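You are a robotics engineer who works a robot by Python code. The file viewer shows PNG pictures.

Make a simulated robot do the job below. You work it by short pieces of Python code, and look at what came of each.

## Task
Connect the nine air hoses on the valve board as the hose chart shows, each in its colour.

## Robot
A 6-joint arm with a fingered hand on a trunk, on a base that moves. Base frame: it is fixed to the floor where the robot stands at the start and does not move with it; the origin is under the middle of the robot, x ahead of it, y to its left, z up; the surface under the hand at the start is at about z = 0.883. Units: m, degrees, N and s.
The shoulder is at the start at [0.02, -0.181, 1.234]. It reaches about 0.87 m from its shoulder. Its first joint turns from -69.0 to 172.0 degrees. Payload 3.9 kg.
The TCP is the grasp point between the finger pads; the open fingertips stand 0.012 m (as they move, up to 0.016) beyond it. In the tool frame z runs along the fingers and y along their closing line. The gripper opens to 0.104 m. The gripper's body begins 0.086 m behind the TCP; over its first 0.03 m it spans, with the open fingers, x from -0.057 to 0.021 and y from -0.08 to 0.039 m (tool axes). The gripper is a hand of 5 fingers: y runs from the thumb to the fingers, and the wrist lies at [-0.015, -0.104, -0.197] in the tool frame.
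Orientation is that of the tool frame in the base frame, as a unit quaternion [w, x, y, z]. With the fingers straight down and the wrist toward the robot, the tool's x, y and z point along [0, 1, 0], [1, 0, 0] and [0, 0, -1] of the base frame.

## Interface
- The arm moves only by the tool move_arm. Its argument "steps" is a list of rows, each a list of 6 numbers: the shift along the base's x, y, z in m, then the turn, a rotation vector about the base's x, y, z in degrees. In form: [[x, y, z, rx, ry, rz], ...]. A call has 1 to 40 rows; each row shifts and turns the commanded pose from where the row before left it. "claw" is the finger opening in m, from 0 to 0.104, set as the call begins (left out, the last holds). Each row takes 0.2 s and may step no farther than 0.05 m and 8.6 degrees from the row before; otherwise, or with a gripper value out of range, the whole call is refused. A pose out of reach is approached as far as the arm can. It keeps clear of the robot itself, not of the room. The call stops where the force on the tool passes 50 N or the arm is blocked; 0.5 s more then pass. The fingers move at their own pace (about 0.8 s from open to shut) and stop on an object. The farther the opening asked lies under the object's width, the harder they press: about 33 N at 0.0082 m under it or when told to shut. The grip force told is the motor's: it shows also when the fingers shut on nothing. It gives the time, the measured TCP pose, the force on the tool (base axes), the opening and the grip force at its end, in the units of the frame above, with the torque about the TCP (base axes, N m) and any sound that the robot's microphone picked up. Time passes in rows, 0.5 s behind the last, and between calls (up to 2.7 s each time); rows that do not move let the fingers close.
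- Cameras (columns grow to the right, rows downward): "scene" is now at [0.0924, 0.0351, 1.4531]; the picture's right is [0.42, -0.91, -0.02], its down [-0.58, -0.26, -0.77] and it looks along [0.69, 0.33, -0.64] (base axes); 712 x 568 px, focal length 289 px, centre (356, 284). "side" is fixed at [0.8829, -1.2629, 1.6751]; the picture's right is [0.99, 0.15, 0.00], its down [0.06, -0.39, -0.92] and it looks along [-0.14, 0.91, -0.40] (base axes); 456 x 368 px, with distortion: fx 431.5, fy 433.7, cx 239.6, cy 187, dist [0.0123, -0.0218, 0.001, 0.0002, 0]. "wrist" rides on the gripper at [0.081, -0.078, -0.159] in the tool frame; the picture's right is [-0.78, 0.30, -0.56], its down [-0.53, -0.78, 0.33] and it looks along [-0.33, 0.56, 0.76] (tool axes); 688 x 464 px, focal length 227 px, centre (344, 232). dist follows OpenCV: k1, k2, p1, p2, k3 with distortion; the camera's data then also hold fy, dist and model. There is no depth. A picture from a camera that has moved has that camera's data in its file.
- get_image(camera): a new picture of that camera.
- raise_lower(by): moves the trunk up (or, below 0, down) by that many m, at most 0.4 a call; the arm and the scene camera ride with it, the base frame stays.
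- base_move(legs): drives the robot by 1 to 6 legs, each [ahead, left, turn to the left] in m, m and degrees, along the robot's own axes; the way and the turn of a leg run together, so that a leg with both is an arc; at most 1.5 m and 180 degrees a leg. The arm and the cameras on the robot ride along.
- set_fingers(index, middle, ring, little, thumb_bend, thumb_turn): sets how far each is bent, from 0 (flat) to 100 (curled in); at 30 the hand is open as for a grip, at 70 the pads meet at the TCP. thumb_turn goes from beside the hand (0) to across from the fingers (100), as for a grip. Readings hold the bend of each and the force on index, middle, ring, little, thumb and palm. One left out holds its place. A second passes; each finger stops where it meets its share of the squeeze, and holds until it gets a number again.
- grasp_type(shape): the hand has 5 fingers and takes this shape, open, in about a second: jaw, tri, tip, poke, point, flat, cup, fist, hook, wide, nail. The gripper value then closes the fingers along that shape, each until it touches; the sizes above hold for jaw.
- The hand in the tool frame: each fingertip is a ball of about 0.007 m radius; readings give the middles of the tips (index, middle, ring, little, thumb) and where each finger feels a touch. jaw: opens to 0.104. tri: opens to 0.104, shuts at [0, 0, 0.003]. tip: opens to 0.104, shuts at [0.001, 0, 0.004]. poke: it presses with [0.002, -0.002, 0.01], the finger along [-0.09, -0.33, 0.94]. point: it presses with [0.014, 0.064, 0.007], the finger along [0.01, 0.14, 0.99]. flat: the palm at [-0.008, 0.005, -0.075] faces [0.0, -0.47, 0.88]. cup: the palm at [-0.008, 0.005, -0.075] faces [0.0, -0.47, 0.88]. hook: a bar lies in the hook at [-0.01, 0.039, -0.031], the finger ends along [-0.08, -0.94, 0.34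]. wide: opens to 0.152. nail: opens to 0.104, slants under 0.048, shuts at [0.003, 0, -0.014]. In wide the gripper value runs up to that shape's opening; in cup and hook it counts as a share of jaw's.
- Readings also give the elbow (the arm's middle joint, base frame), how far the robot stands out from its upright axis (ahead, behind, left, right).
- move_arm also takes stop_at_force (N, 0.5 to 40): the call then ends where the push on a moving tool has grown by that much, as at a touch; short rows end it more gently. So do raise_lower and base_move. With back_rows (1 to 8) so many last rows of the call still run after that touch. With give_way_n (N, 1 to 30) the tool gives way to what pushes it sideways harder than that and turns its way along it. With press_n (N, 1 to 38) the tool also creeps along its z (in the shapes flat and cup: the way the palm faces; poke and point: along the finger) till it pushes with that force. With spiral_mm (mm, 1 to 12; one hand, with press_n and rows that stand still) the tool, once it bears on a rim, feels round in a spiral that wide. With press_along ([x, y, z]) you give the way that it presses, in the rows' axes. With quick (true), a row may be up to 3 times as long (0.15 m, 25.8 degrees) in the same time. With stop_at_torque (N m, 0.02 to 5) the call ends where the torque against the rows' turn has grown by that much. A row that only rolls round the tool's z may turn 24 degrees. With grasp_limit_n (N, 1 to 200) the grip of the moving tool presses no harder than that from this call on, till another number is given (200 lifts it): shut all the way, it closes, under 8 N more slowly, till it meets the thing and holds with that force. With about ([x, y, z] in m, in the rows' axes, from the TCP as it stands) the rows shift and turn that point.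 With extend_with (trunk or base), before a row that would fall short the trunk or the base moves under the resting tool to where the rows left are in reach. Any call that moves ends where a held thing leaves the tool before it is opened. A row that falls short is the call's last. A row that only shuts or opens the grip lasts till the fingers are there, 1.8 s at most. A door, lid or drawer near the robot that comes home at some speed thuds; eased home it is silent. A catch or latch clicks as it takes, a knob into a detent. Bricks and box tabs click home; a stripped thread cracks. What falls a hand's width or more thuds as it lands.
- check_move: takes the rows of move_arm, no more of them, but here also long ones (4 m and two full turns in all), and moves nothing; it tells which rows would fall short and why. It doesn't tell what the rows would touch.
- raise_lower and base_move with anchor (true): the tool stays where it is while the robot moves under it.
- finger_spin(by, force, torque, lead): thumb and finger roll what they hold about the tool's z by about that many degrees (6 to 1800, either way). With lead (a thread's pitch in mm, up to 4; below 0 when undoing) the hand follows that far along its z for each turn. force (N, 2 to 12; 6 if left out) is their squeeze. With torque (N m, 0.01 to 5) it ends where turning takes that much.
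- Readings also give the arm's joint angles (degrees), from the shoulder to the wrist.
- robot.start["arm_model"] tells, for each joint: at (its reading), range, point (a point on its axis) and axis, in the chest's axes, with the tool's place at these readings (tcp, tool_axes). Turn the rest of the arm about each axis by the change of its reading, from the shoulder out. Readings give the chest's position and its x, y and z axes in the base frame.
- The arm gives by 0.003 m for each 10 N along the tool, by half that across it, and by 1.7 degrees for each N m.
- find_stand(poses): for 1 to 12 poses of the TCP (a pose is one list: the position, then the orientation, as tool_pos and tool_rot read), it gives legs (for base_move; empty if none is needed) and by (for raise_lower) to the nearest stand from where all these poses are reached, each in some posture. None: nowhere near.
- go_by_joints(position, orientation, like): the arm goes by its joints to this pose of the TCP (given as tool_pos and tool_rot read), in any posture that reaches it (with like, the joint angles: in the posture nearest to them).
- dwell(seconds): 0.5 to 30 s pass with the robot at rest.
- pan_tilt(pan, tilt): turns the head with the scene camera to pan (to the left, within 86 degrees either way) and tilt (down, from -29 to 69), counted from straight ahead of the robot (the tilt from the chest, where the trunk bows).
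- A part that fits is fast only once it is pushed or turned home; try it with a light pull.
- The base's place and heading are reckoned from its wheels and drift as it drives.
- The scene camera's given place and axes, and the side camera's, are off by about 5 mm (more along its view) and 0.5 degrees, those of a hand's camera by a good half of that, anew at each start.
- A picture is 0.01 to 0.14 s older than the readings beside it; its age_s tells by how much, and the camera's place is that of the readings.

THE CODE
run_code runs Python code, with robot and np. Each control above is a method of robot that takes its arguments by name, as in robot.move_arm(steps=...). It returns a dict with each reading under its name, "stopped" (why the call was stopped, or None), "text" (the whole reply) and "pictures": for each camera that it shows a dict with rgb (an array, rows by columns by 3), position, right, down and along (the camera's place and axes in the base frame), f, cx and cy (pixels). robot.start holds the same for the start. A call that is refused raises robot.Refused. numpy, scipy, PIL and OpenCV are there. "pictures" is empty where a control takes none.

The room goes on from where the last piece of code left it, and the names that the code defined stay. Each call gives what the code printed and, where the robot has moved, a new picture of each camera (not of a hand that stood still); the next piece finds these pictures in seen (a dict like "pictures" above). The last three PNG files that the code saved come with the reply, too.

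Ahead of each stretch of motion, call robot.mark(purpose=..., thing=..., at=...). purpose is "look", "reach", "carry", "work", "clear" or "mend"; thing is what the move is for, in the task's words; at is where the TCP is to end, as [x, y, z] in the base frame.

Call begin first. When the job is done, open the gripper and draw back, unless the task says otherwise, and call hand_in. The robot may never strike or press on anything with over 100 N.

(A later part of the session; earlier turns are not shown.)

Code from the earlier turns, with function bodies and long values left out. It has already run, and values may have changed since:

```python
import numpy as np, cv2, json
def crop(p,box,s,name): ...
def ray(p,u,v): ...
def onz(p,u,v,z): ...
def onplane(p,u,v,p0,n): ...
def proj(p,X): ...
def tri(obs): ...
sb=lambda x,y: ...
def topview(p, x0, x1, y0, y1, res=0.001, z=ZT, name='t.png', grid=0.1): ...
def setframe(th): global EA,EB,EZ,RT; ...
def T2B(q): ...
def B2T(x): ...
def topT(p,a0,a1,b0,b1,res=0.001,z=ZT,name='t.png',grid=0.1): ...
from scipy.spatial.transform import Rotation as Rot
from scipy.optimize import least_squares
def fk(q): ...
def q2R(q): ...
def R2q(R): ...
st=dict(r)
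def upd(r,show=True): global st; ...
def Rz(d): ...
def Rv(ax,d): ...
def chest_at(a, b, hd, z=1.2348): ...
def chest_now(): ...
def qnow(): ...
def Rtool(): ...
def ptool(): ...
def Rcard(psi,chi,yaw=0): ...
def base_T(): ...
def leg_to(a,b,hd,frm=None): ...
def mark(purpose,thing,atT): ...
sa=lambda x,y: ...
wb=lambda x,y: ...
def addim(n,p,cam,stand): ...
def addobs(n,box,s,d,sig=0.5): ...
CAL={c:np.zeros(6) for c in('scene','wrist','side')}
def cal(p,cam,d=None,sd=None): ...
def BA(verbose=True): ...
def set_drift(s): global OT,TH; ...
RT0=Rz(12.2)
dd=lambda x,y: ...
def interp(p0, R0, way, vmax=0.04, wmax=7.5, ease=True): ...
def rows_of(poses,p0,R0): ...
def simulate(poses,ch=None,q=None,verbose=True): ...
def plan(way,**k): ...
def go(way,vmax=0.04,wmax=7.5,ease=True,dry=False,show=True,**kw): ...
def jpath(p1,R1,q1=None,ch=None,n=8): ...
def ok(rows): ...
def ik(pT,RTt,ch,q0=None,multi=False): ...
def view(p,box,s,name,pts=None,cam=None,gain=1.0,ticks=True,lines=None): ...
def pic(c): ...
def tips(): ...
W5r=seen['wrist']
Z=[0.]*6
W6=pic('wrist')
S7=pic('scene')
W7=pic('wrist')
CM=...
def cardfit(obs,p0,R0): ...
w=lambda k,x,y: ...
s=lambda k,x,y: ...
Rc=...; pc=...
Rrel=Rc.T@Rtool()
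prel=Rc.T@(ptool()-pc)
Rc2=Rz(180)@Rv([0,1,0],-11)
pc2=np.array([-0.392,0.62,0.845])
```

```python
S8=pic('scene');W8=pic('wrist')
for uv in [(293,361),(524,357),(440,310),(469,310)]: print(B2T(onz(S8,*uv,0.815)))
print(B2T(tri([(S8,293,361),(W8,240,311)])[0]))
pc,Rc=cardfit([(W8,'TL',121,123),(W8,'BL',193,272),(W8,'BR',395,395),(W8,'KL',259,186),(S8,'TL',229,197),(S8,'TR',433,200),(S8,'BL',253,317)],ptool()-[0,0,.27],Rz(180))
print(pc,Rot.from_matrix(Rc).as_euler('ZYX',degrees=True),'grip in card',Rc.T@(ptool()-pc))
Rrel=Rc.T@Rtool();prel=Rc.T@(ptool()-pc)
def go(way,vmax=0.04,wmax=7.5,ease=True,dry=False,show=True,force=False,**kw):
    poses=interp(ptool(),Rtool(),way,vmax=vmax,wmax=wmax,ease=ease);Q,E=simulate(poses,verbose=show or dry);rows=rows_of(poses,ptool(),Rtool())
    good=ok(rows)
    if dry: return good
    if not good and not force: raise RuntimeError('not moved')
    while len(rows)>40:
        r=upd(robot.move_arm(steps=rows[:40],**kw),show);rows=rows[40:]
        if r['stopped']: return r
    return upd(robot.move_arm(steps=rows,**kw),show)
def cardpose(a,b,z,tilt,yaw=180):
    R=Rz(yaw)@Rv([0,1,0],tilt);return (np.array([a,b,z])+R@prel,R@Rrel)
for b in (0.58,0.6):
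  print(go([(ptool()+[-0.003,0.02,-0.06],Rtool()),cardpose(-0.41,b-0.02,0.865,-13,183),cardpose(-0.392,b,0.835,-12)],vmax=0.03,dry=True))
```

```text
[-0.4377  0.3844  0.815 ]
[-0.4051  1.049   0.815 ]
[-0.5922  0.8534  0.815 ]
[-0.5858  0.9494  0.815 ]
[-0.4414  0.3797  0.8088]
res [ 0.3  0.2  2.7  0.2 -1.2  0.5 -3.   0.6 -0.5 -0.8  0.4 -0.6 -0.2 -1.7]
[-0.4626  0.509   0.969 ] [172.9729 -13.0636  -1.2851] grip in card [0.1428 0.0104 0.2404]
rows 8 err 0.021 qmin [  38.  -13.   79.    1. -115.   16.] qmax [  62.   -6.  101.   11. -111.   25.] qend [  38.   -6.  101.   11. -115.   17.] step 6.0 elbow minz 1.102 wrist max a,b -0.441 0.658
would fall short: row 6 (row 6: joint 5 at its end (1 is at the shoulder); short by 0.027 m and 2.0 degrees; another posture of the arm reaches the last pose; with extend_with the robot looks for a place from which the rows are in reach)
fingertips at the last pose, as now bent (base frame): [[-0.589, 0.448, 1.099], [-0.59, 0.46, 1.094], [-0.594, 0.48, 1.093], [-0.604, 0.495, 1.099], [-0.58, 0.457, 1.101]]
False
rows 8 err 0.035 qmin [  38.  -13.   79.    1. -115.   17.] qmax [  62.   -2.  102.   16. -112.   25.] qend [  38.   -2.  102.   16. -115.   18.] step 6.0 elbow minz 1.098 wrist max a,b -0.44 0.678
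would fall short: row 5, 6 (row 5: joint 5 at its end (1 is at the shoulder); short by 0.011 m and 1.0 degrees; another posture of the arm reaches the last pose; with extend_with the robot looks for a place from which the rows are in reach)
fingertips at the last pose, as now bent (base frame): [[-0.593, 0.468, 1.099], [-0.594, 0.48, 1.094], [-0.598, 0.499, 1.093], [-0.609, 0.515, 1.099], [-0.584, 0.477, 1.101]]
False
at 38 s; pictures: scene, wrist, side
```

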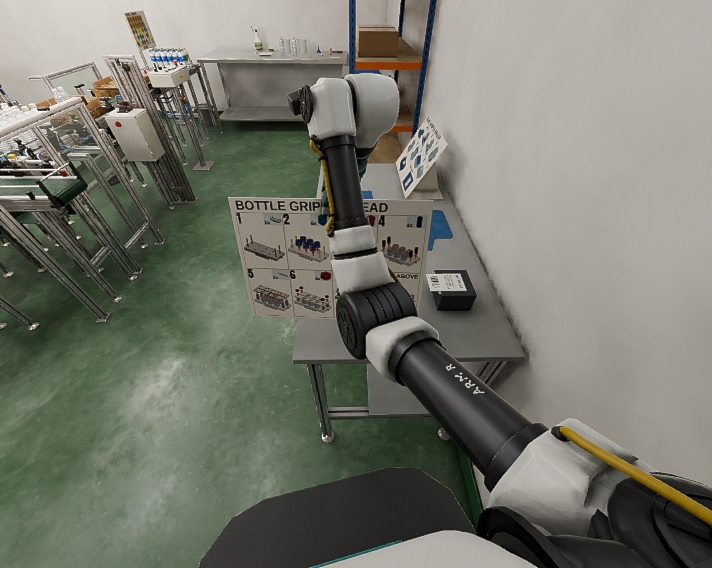

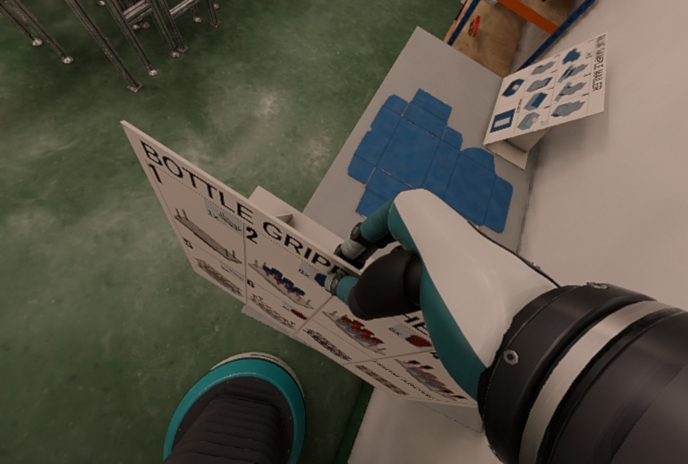

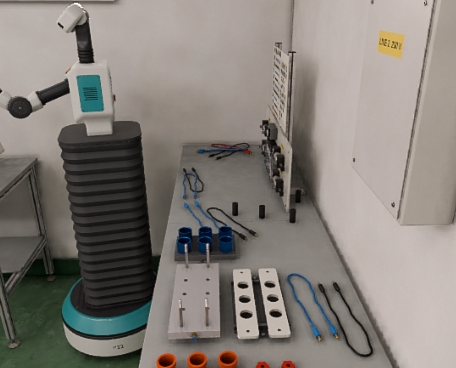

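```python
def cardpiv(E,tilt,yaw,d=0.036):
    R=Rz(yaw)@Rv([0,1,0],tilt);return (np.array(E)+R@(prel-np.array([d,0,0])),R@Rrel)
E=np.array([-0.428,0.585,0.815])
way=[(ptool()+[-0.002,0.01,-0.06],Rtool()),cardpiv(E+[-0.025,-0.02,0.06],-16,176),cardpiv(E+[0,0,0.02],-14,177.2)]
r=go(way,vmax=0.025)
```

```text
rows 10 err 0.0 qmin [  35.  -14.   79.    1. -115.   18.] qmax [  62.   -6.  105.    9. -111.   25.] qend [  35.   -6.  105.    9. -114.   18.] step 6.0 elbow minz 1.091 wrist max a,b -0.422 0.662
t 40.0 stop None T [-0.4711  0.5762  1.0953] F [ 0.3905 -0.0867 -2.4   ] M [-0.0065  0.0629  0.01  ] gap 0.0 gf 33.0 ff [18.9, 7.4, 3.9, 0.1, 29.5, 0.1] q [35.3, -7.2, 0.0, 106.1, 8.1, -114.7, 18.0]
{'touch': [[0.0056, 0.0012, 0.0034], [-0.0087, -0.0018, 0.0022], [-0.0274, -0.0043, -0.0002], None, [-0.0009, -0.003, 0.0014]], "joints allow a turn about the tool's z of": [0.0, -90.0]}
at 40 s; pictures: scene, wrist, side
```

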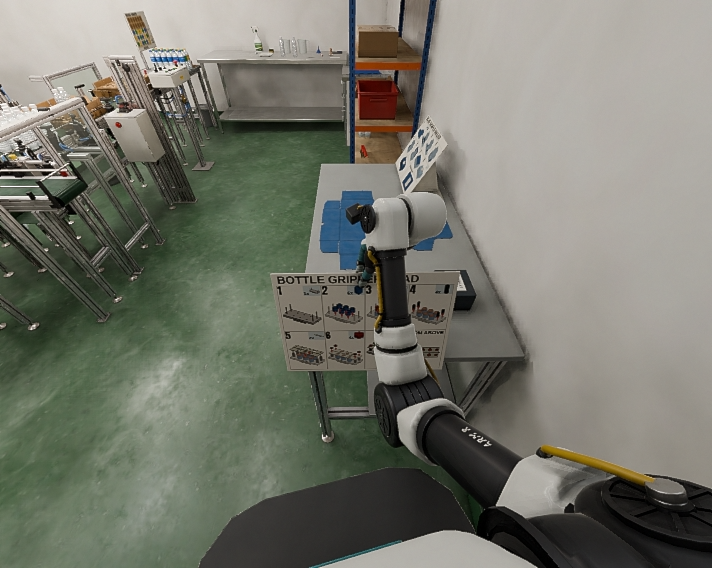

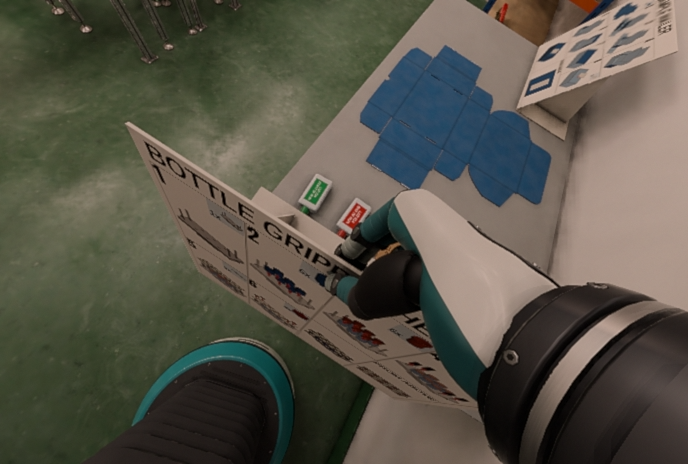

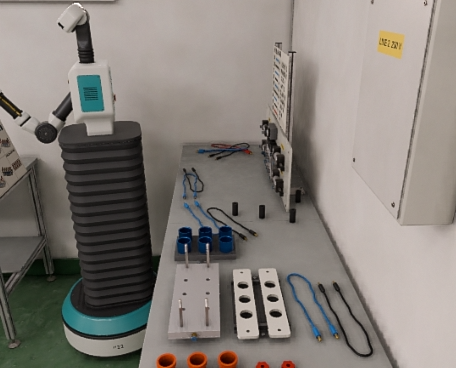

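```python
S9=pic('scene');W9=pic('wrist')
pc,Rc=cardfit([(W9,'TL',125,124),(W9,'BL',196,271),(W9,'BR',395,398),(W9,'KL',262,186),(S9,'TL',271,273),(S9,'TR',461,271),(S9,'BL',288,371)],ptool()-[0,0,.27],Rz(180))
print(pc,Rot.from_matrix(Rc).as_euler('ZYX',degrees=True),'grip in card',Rc.T@(ptool()-pc))
Rrel=Rc.T@Rtool();prel=Rc.T@(ptool()-pc)
for uv in [(301,211),(340,237)]: print(B2T(onz(W9,*uv,0.827)))
view(W9,(220,150,420,300),5,'a.png',gain=1.5);
```

```text
res [ 0.1 -0.1  2.4  0.5 -0.2  0.4 -2.7  0.6  0.1 -0.7  0.   0.5 -0.8 -1.4]
[-0.3909  0.5836  0.8286] [176.4805 -14.4508  -0.1935] grip in card [0.1436 0.0115 0.2384]
[-0.6025  0.4662  0.827 ]
[-0.5949  0.5661  0.827 ]
at 40 s; pictures: a.png
```

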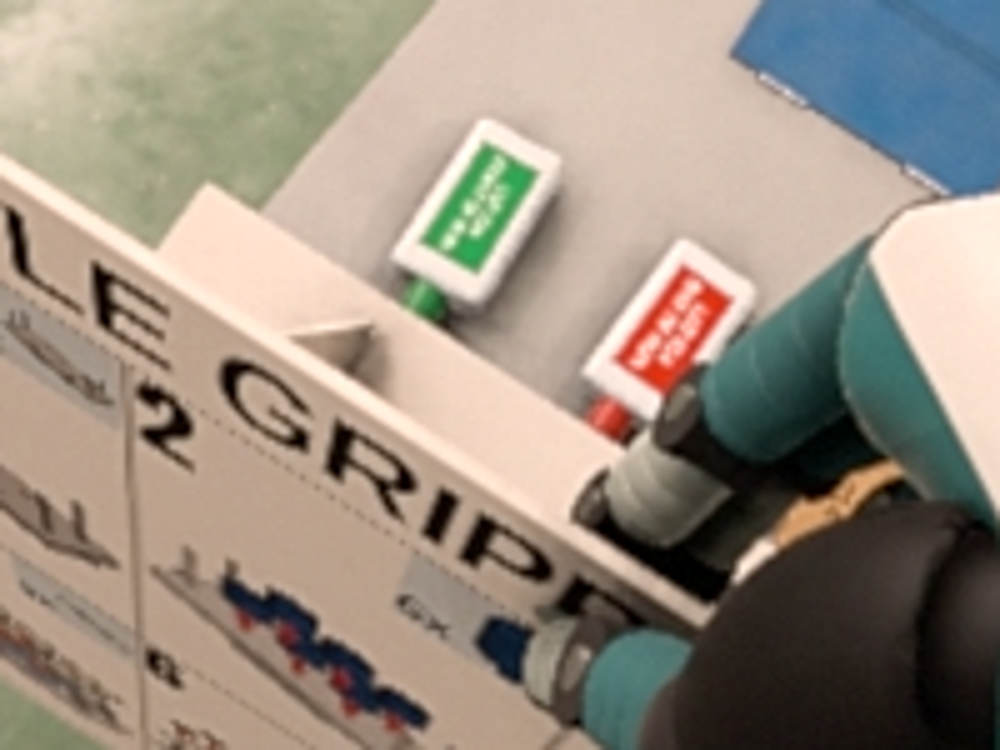

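```python
way=[cardpiv(E+[0,0,0.003],-13,177),cardpiv(E+[0,0,0.001],-6,177),cardpiv(E+[0,0,0.0],0,177)]
r=go(way,vmax=0.012,wmax=3,stop_at_force=6)
r=upd(robot.move_arm(steps=[Z]*2));
```

```text
rows 9 err 0.0 qmin [  35.   -7.   72.    9. -114.   18.] qmax [  49.   -1.  105.   18. -108.   20.] qend [  49.   -1.   72.   18. -108.   20.] step 6.0 elbow minz 1.089 wrist max a,b -0.421 0.669
t 42.1 stop stopped in row 5: the force on the tool changed by as much as was asked; the commanded pose now lies on the row's line, as far along as the tool got T [-0.4874  0.5782  1.0751] F [ 0.0649  1.2148 -0.8   ] M [-0.039   0.0087  0.02  ] gap 0.0 gf 32.8 ff [19.0, 7.6, 3.9, 0.1, 30.0, 0.0] q [36.6, -5.2, 0.0, 99.5, 10.8, -112.0, 18.5]
{'touch': [[0.0057, 0.0, 0.0028], [-0.0079, -0.002, 0.003], [-0.0274, -0.0054, 0.0001], None, [-0.0012, -0.0036, 0.0021]], "joints allow a turn about the tool's z of": [30.0, -90.0], 'stopped in row 5': "the force on the tool changed by as much as was asked; the commanded pose now lies on the row's line, as far along as the tool got"}
t 42.5 stop None T [-0.4877  0.5782  1.0751] F [-0.0001  0.922  -0.7   ] M [-0.0542  0.0325  0.02  ] gap 0.0 gf 32.3 ff [19.1, 7.6, 3.7, 0.0, 30.1, 0.0] q [36.6, -5.2, 0.0, 99.4, 10.9, -112.0, 18.6]
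{'mean force': [-0.02, -0.03, -1.24], 'touch': [[0.0063, 0.0014, 0.0027], [-0.008, -0.0022, 0.0025], [-0.0271, -0.0042, 0.0005], None, [-0.0009, -0.0035, 0.0021]], "joints allow a turn about the tool's z of": [30.0, -90.0]}
at 43 s; pictures: scene, wrist, side
```

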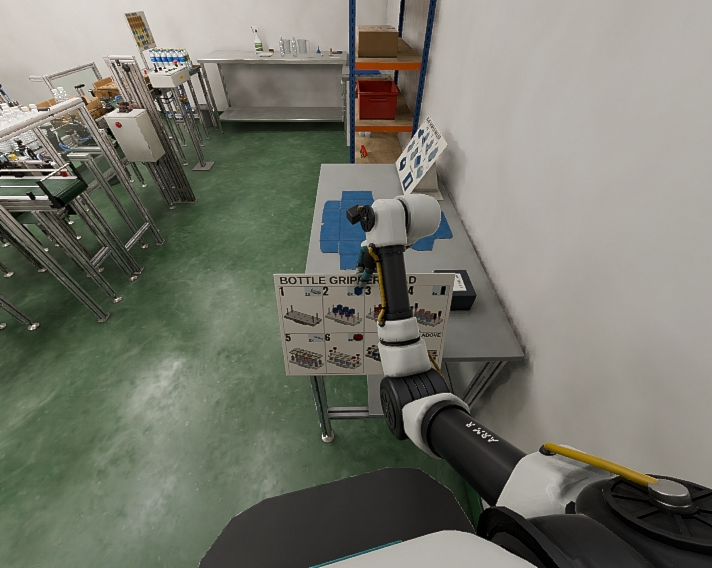

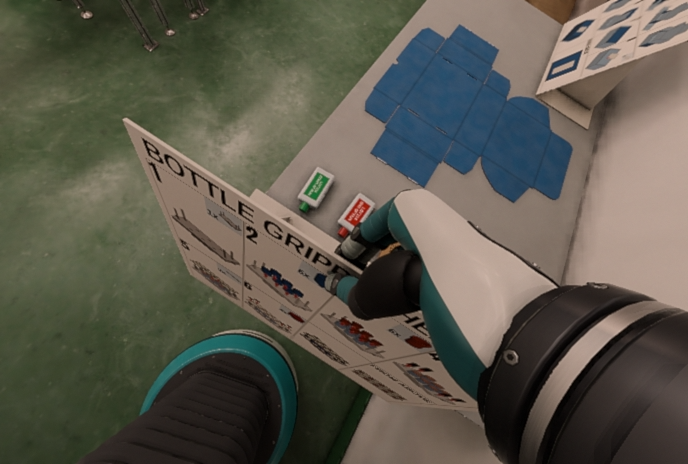

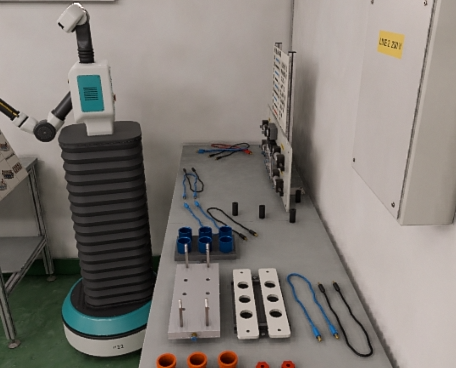

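```python
S9=pic('scene');W9=pic('wrist')
pc,Rc=cardfit([(W9,'TL',122,119),(W9,'BL',191,274),(W9,'BR',392,404),(W9,'KL',256,188),(S9,'TL',274,274),(S9,'TR',453,274),(S9,'BL',286,375)],ptool()-[0,0,.27],Rz(180))
eu=Rot.from_matrix(Rc).as_euler('ZYX',degrees=True);print(pc,eu,'grip in card',Rc.T@(ptool()-pc))
Rrel=Rc.T@Rtool();prel=Rc.T@(ptool()-pc)
d=(pc[0]+0.428)/np.cos(np.radians(eu[1]));Ep=pc+Rc@np.array([d,0,0]);print(d,Ep)
if 0.025<d<0.046:
    r=go([cardpiv(Ep,eu[1]/2,eu[0],d),cardpiv(Ep+[0,0,-0.0005],0,eu[0],d)],vmax=0.012,wmax=3)
```

```text
res [ 0.   0.2  0.7 -0.4 -2.  -0.4 -0.9  1.2 -1.1 -0.2  1.9 -2.1  1.  -0.7]
[-0.3846  0.5815  0.8159] [176.5913  -9.444   -0.6374] grip in card [0.1438 0.0068 0.2389]
0.043962200829009306 [-0.4279  0.5841  0.8231]
rows 6 err 0.0 qmin [  37.   -4.   78.   12. -112.   19.] qmax [  46.   -1.   98.   18. -109.   21.] qend [  46.   -1.   78.   18. -109.   21.] step 5.0 elbow minz 1.098 wrist max a,b -0.452 0.674
t 44.1 stop None T [-0.5275  0.583   1.0629] F [ 1.5512 -0.8567  3.7   ] M [-0.0369  0.0184  0.    ] gap 0.0 gf 32.9 ff [17.3, 6.1, 3.6, 0.1, 30.4, 0.1] q [46.3, -0.9, 0.0, 79.1, 18.1, -109.8, 20.8]
{'touch': [[0.0075, 0.0005, 0.0037], [-0.0089, -0.0022, 0.0045], [-0.0267, -0.0053, -0.0008], None, [-0.0006, -0.003, 0.0017]], "joints allow a turn about the tool's z of": [40.0, -80.0]}
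at 44 s; pictures: scene, wrist, side
```

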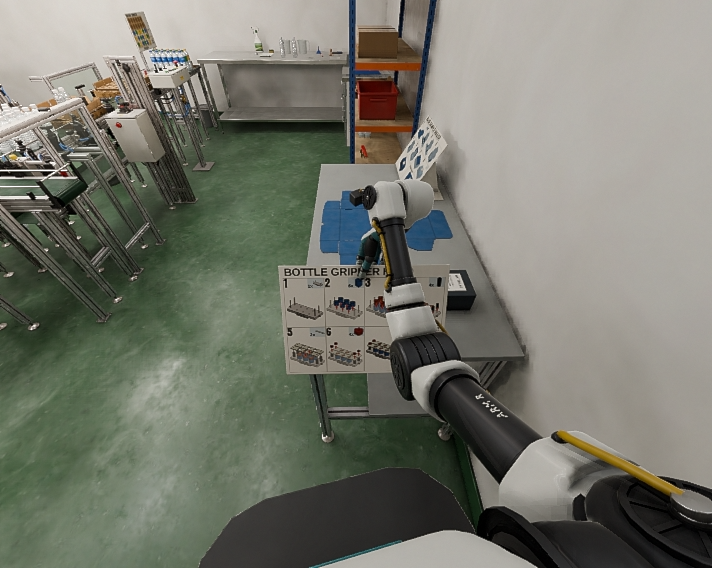

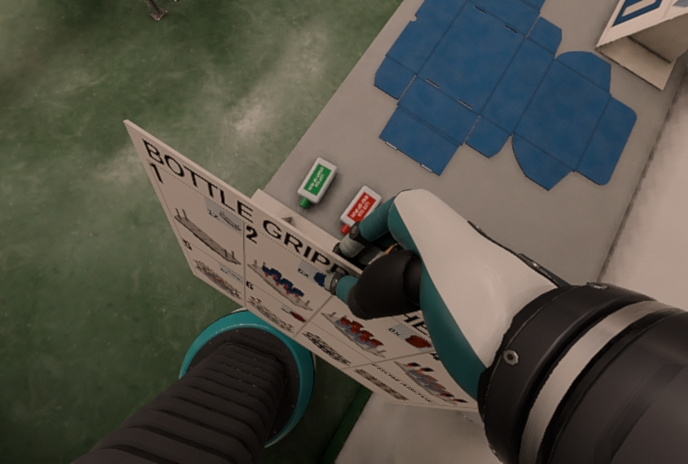

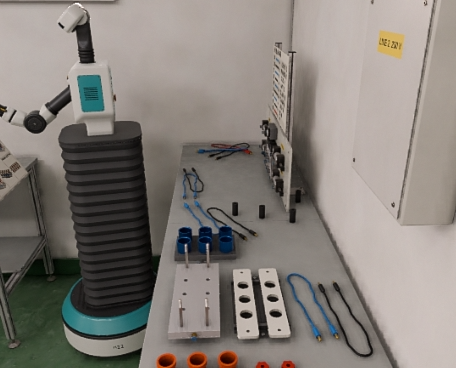

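```python
card_park=(ptool().copy(),Rtool().copy())
mark('clear','card in front of the valve board',ptool()-Rtool()[:,2]*0.07)
r=upd(robot.move_arm(steps=[Z]*2,claw=0.045))
r=go([(ptool()-Rtool()[:,2]*0.035,Rtool()),(ptool()+[-0.012,0,0.09],Rtool())],vmax=0.03)
```

```text
t 46.5 stop None T [-0.5279  0.5822  1.0635] F [ 0.2494  0.6617 -0.3   ] M [ 0.0011 -0.0412 -0.04  ] gap 0.0456 gf 0.0 ff [0.0, 0.0, 0.0, 0.0, 0.1, 0.0] q [46.2, -1.1, 0.0, 79.4, 17.8, -110.0, 20.8]
{'mean force': [-0.07, 0.08, 0.27], "joints allow a turn about the tool's z of": [30.0, -80.0]}
rows 5 err 0.057 qmin [  48.   -0.   76.   19. -115.   21.] qmax [  57.    0.   78.   20. -110.   23.] qend [  57.   -0.   76.   20. -115.   23.] step 3.0 elbow minz 1.14 wrist max a,b -0.524 0.682
would fall short: row 4, 5 (row 4: joint 5 at its end (1 is at the shoulder); short by 0.01 m and 0.0 degrees; another posture of the arm reaches the last pose; with extend_with the robot looks for a place from which the rows are in reach)
fingertips at the last pose, as now bent (base frame): [[-0.671, 0.438, 1.137], [-0.674, 0.453, 1.132], [-0.678, 0.469, 1.129], [-0.689, 0.486, 1.133], [-0.62, 0.463, 1.162]]
Traceback (most recent call last):
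  File "code30", line 5, in <module>
    r=go([(ptool()-Rtool()[:,2]*0.035,Rtool()),(ptool()+[-0.012,0,0.09],Rtool())],vmax=0.03)
  File "code25", line 12, in go
    if not good and not force: raise RuntimeError('not moved')
                               ^^^^^^^^^^^^^^^^^^^^^^^^^^^^^^^
RuntimeError: not moved
at 47 s; pictures: scene, wrist, side
```

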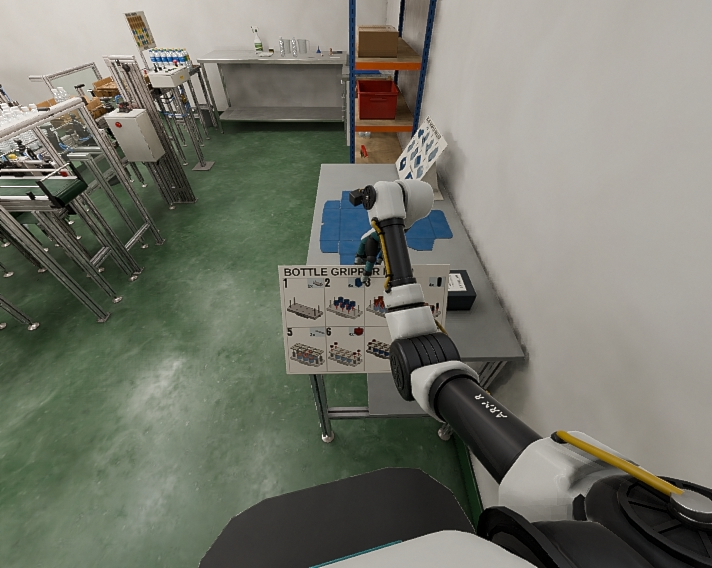

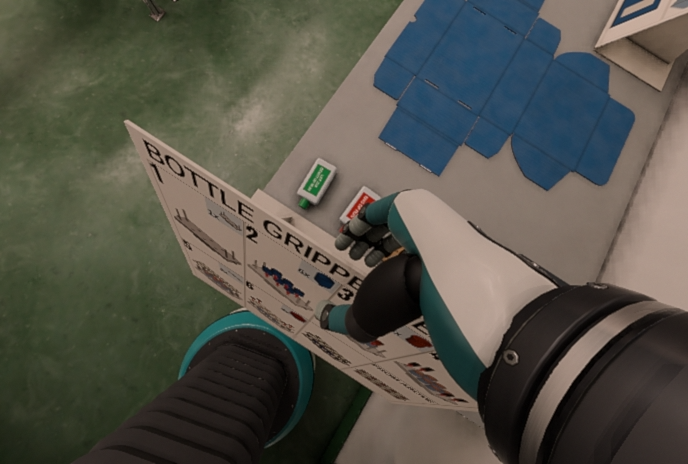

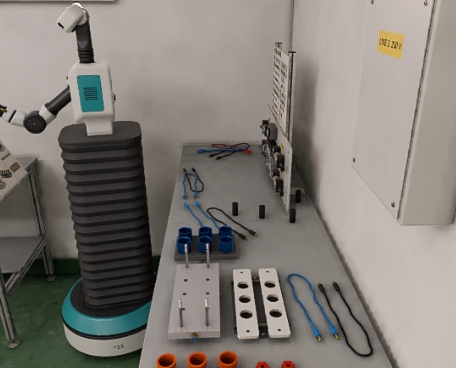

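```python
R=Rtool();p=ptool()
r=go([(p-R[:,2]*0.035,Rv([0,1,0],6)@R),(p+[-0.012,0,0.075],Rv([0,1,0],18)@R),(p+[0.01,0,0.12],Rv([0,1,0],30)@R)],vmax=0.03)
Spark=robot.get_image(camera='scene')['pictures']['scene'];park_stand=base_T();park_odo=list(st['robot x, y, heading'])
mark('reach','air hoses',[0.5,0.27,0.9])
r=upd(robot.base_move(legs=[leg_to(0.08,0.50,-35)]));print(base_T())
r=upd(robot.pan_tilt(pan=37,tilt=40),False)
```

```text
rows 6 err 0.0 qmin [  42.   -5.   80.    9. -109.   14.] qmax [  47.   -0.  109.   18. -107.   20.] qend [  42.   -5.  109.    9. -107.   14.] step 8.0 elbow minz 1.115 wrist max a,b -0.409 0.682
t 48.3 stop None T [-0.5192  0.584   1.1828] F [-0.4772 -0.3038  0.4   ] M [ 0.0119  0.0076 -0.03  ] gap 0.0456 gf 0.1 ff [0.1, 0.0, 0.0, 0.0, 0.0, 0.1] q [41.6, -5.3, 0.0, 109.5, 8.9, -107.3, 14.6]
{"joints allow a turn about the tool's z of": [50.0, -90.0]}
t 54.6 stop None T [0.4794 0.0843 1.1822] F [-1.0846 -0.2713  1.    ] M [-0.0033  0.0315 -0.01  ] gap 0.0456 gf 0.2 ff [0.0, 0.1, 0.0, 0.1, 0.0, 0.0] q [41.7, -5.2, 0.0, 109.4, 9.0, -107.4, 14.6]
(np.float64(0.07948874235286363), np.float64(0.5002102424946034), np.float64(-31.621705928420745))
at 56 s; pictures: scene, wrist, side
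```

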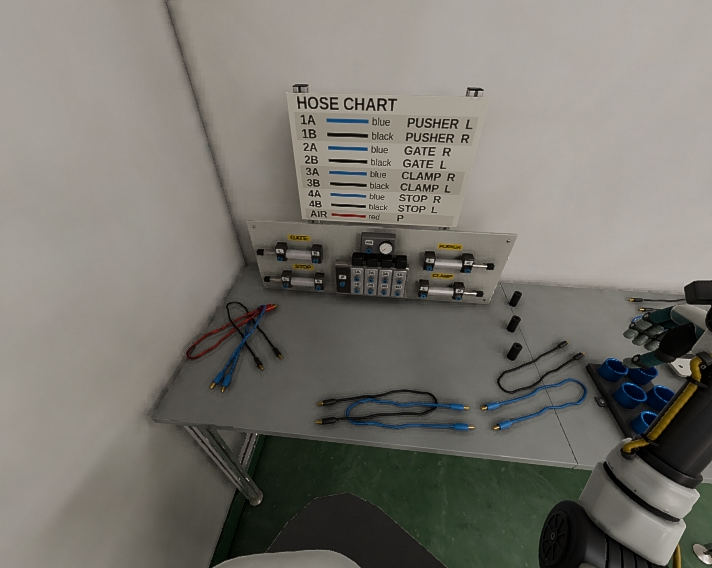

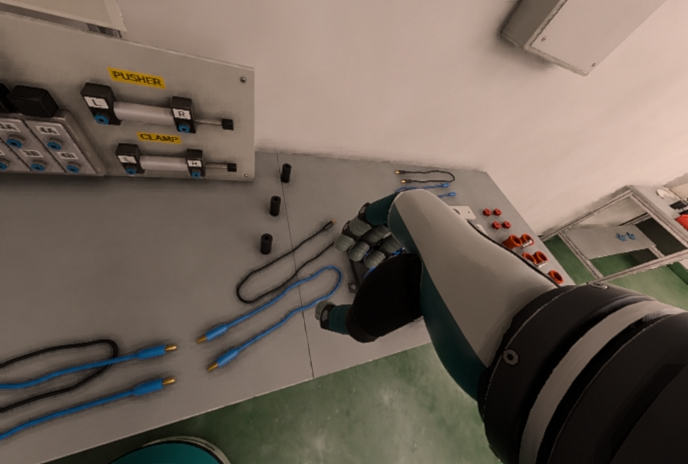

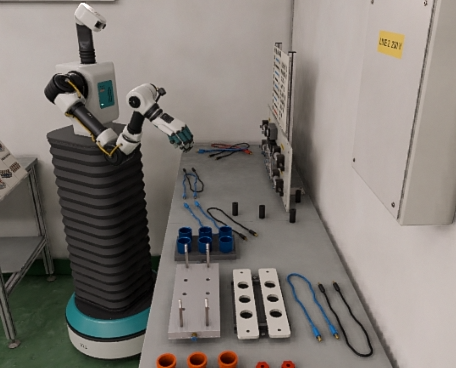

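```python
def avgpic(c,n=4):
    ps=[robot.get_image(camera=c)['pictures'][c] for _ in range(n)];p=dict(ps[-1])
    p['rgb']=np.mean([q['rgb'].astype(float) for q in ps],0).round().astype(np.uint8);return p
S10=avgpic('scene');W10=avgpic('wrist')
print(np.std(S10['rgb'].astype(float)-seen['scene']['rgb']))
view(S10,(240,210,530,320),5.5,'a.png',gain=1.4);view(W10,(0,50,310,260),5,'b.png',gain=1.5);view(S10,(170,280,600,450),3.7,'t.png',gain=1.5);
```

```text
0.92840511294562
at 56 s; pictures: a.png, b.png, t.png
```

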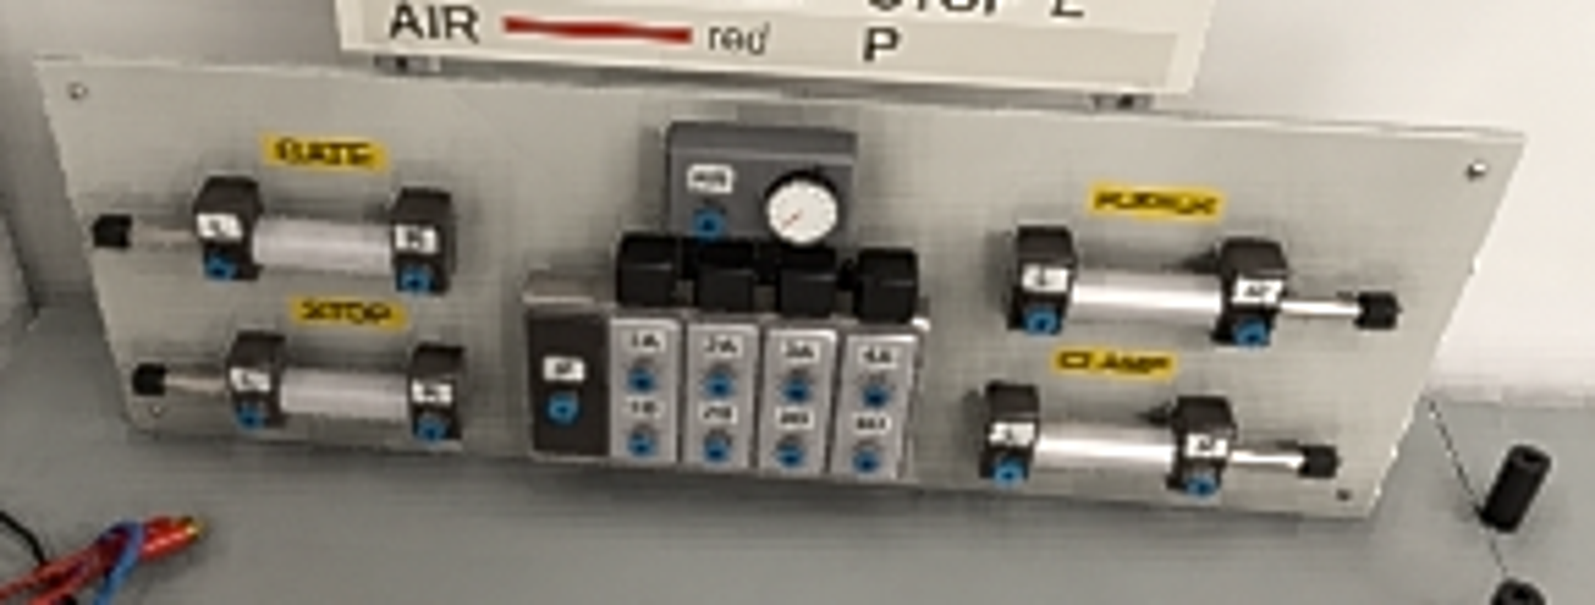

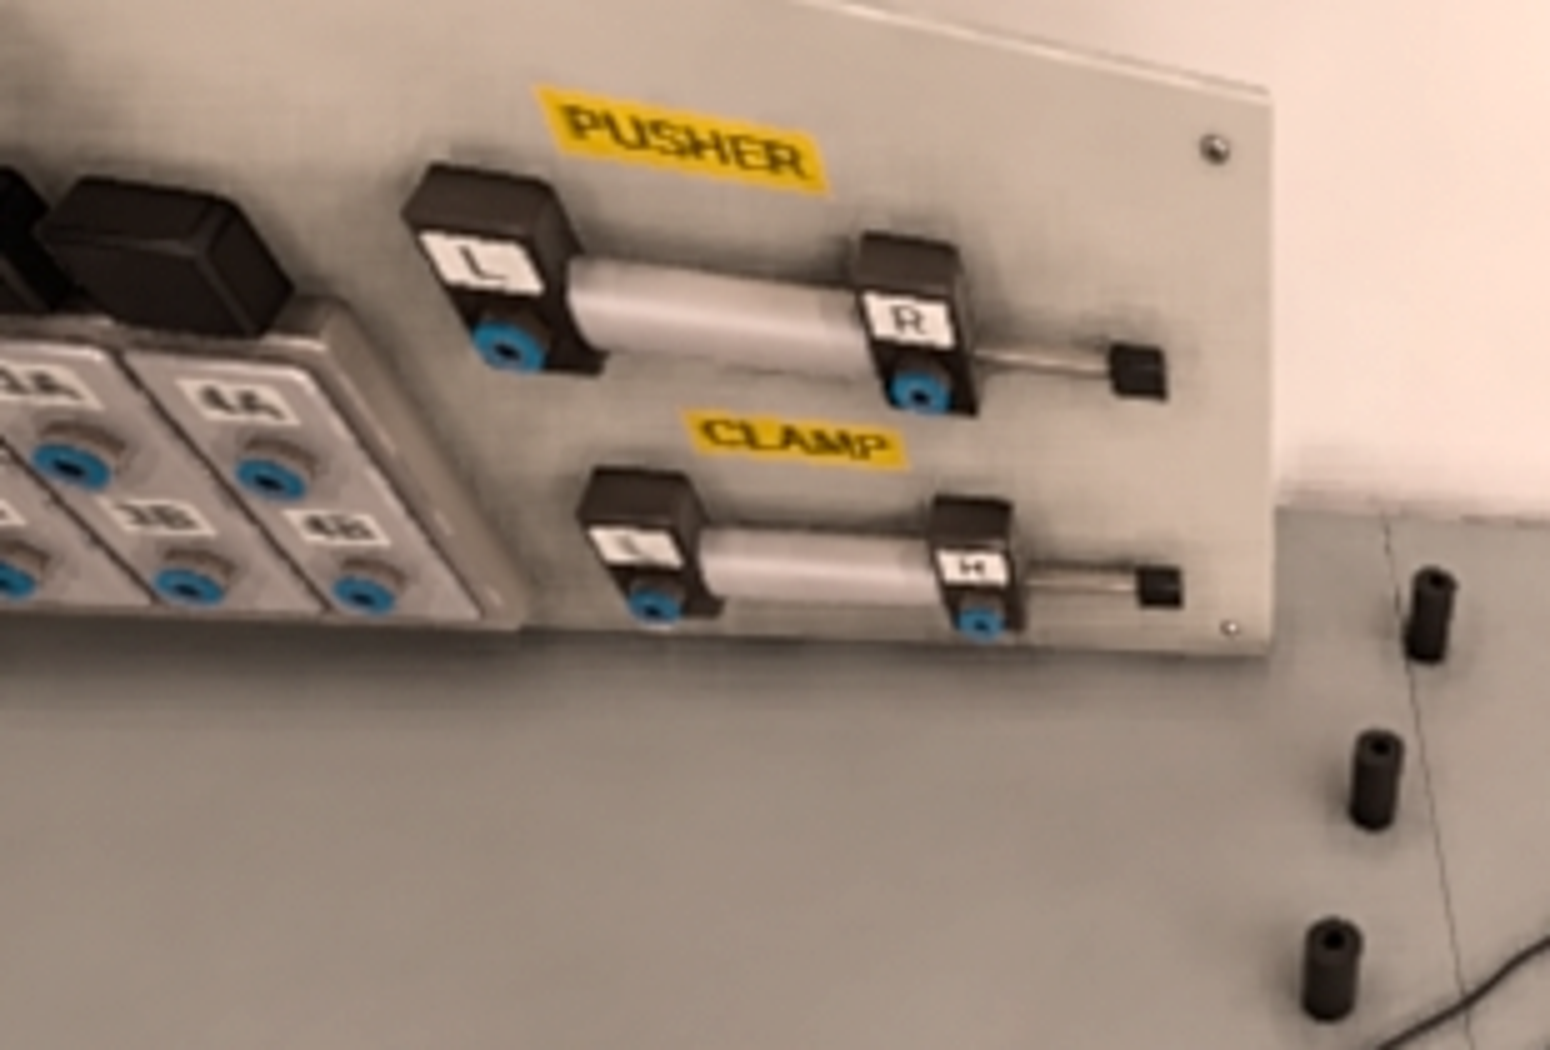

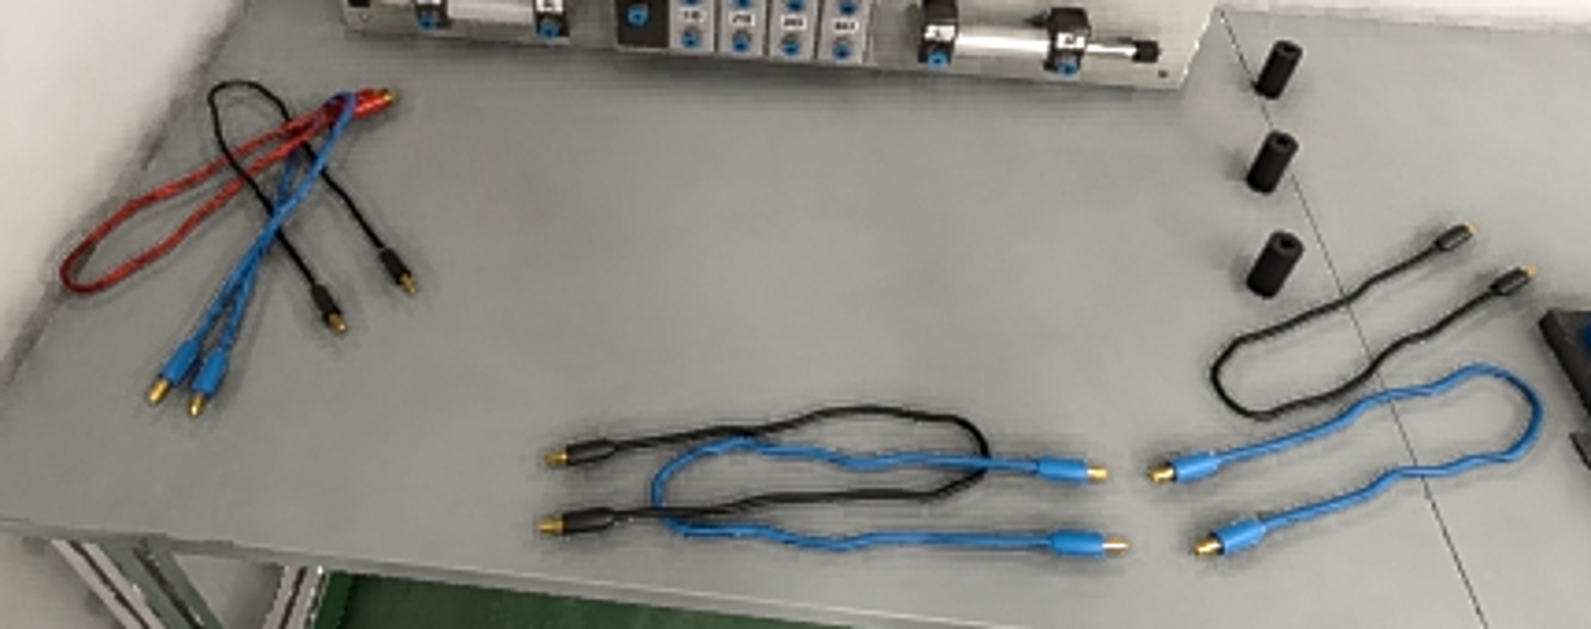

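```python
addim('S10',S10,'scene',2);addim('W10',W10,'wrist',2);addim('W5',W5r,'wrist',1)
addobs('S10',(240,210),5.5,dict(bTL=(34,58),bTR=(1526,132),bBR=(1366,519),sTL=(77,91),sTR=(1476,169),sBR=(1344,495),sBL=(157,412),hBR=(1195,90),p3=(1528,458),
  GL=(219,268),GR=(415,281),SL=(251,416),SR=(431,429),PL=(1041,322),PR=(1252,334),CL=(1008,474),CR=(1201,487),P=(562,408),AIR=(708,224),A1=(642,381),A2=(720,385),A3=(797,391),A4=(875,395),B1=(641,445),B2=(716,450),B3=(791,455),B4=(867,461)),0.35)
addobs('S10',(170,280),3.7,dict(t1=(538,528),t2=(543,459),t3=(1109,474),t4=(1129,546),t5=(1149,476),t6=(1196,551),t7=(1476,225),t8=(1535,269),t9=(342,331),t10=(413,292),t11=(152,403),t12=(196,415),p1=(1285,241),p2=(1283,139)))
addobs('S10',(0,0),1,dict(eL=(152,419),eS=(577,466)),1)
addobs('W10',(0,50),5,dict(bTR=(1270,97),bBR=(1272,655),sTR=(1215,149),sBR=(1229,628),p3=(1435,579),p2=(1379,744),p1=(1334,937),PL=(506,349),PR=(920,395),CL=(655,605),CR=(981,624),A4=(270,480),A3=(70,468),B4=(365,596),B3=(188,587)),0.35)
addobs('W10',(0,0),1,dict(t3=(176.5,347),t4=(175.5,380.5),t5=(197.5,341),t6=(208,369.5)),0.8)
addobs('W5',(90,120),3.5,dict(cTL=(80,206),cBL=(255,713),cBR=(1015,995),GR=(203,141),SL=(111,178),SR=(331,264),P=(467,306),AIR=(582,247),A1=(547,324),A2=(640,358),A3=(724,392),A4=(805,428),B1=(565,357),B2=(643,388),B3=(722,417),B4=(797,446)),0.6)
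addobs('S3',(140,220),3.4,dict(GL=(383,151),GR=(508,160),SL=(409,251),sBL=(350,243)),0.6)
cs,sd,dz,LX=BA();LT={n:LX[n]@RT0 for n in LX}
for n in LX: print(n,LT[n])
```

```text
scene [  0.0519  -0.0624 -13.7403] [-0.7551  0.5467 -0.2181]
wrist [ 0.8728  1.1926 -1.7488] [-0.0339  0.1164 -0.1359]
side [-0.306  -0.929  -1.5904] [ 0.0115 -0.1377 -0.0348]
{1: (array([-5.8898, -0.2563]), np.float64(-0.3467957694473999)), 2: (array([-3.8048,  5.6763]), np.float64(-0.011103930757542587))} dz -0.0003590460835968027 rms 0.6659107831884725
[('S', 'eS', array([-0.2, -4.3])), ('S3', 'SL', array([-0.3, -3. ]))]
A1 [0.8412 0.5798 0.989 ]
A2 [0.8425 0.5349 0.9886]
A3 [0.8408 0.4921 0.9893]
A4 [0.8406 0.4477 0.9898]
AIR [0.8416 0.546  1.0984]
B1 [0.8415 0.5799 0.9395]
B2 [0.8408 0.5359 0.9405]
B3 [0.8415 0.4919 0.9398]
B4 [0.8418 0.448  0.9387]
CL [0.8429 0.3659 0.9388]
CR [0.8408 0.2562 0.9384]
GL [0.8512 0.8201 1.0421]
GR [0.8428 0.7063 1.0485]
P [0.8418 0.6262 0.9638]
PL [0.8399 0.366  1.0497]
PR [0.8396 0.2559 1.0499]
SL [0.8426 0.8156 0.9399]
SR [0.8428 0.7056 0.9393]
bBR [0.8848 0.1361 0.8828]
bTL [0.8891 0.9156 1.1475]
bTR [0.8897 0.1368 1.1496]
cB [0.8032 0.2228 0.8857]
cBL [0.6308 0.6488 0.8875]
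cBR [0.6145 0.2298 0.8863]
cTL [0.7827 0.6449 1.1448]
cTR [0.7651 0.2247 1.1461]
eL [0.4092 1.0208 0.8826]
eS [0.4077 0.0674 0.8806]
hBR [0.8885 0.3045 1.1657]
p1 [0.6728 0.1263 0.9364]
p2 [0.7757 0.0967 0.9361]
p3 [0.8919 0.0557 0.9336]
sBL [0.8539 0.8792 0.9277]
sBR [0.8821 0.1559 0.9022]
sTL [0.8862 0.8952 1.1302]
sTR [0.883  0.1558 1.1317]
t1 [0.4365 0.6356 0.8876]
t10 [0.5989 0.7647 0.8872]
t11 [0.4934 0.9156 0.8888]
t12 [0.4869 0.882  0.889 ]
t2 [0.4794 0.6412 0.8889]
t3 [0.5072 0.2739 0.8893]
t4 [0.4603 0.2713 0.8904]
t5 [0.5083 0.2467 0.8886]
t6 [0.463  0.2295 0.8888]
t7 [ 0.743  -0.059   0.8889]
t8 [ 0.7035 -0.0849  0.889 ]
t9 [0.5586 0.8051 0.8885]
at 56 s; pictures: none, as the robot has not moved
```

```python
CAL.update(cs);set_drift(sd[2])
AP=0.8415;BC=0.5358
PORT={'1A':(.044,.989),'2A':(0,.989),'3A':(-.044,.989),'4A':(-.088,.989),'1B':(.044,.939),'2B':(0,.939),'3B':(-.044,.939),'4B':(-.088,.939),'P':(.090,.964),'AIR':(.0102,1.099),
 'GL':(.28,1.049),'GR':(.17,1.049),'SL':(.28,.939),'SR':(.17,.939),'PL':(-.17,1.049),'PR':(-.28,1.049),'CL':(-.17,.939),'CR':(-.28,.939)}
PORT={k:np.array([AP,BC+v[0],v[1]+0.0004]) for k,v in PORT.items()}
view(W6,(140,345,440,460),5,'a.png',gain=2.2);view(W6,(0,135,170,330),6,'b.png',gain=2.2);
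Wc=cal(W10,'wrist');topT(Wc,0.42,0.56,0.15,0.42,0.0002,z=0.8895,name='t.png',grid=0.02);
```

```text
at 56 s; pictures: a.png, b.png, t.png
```

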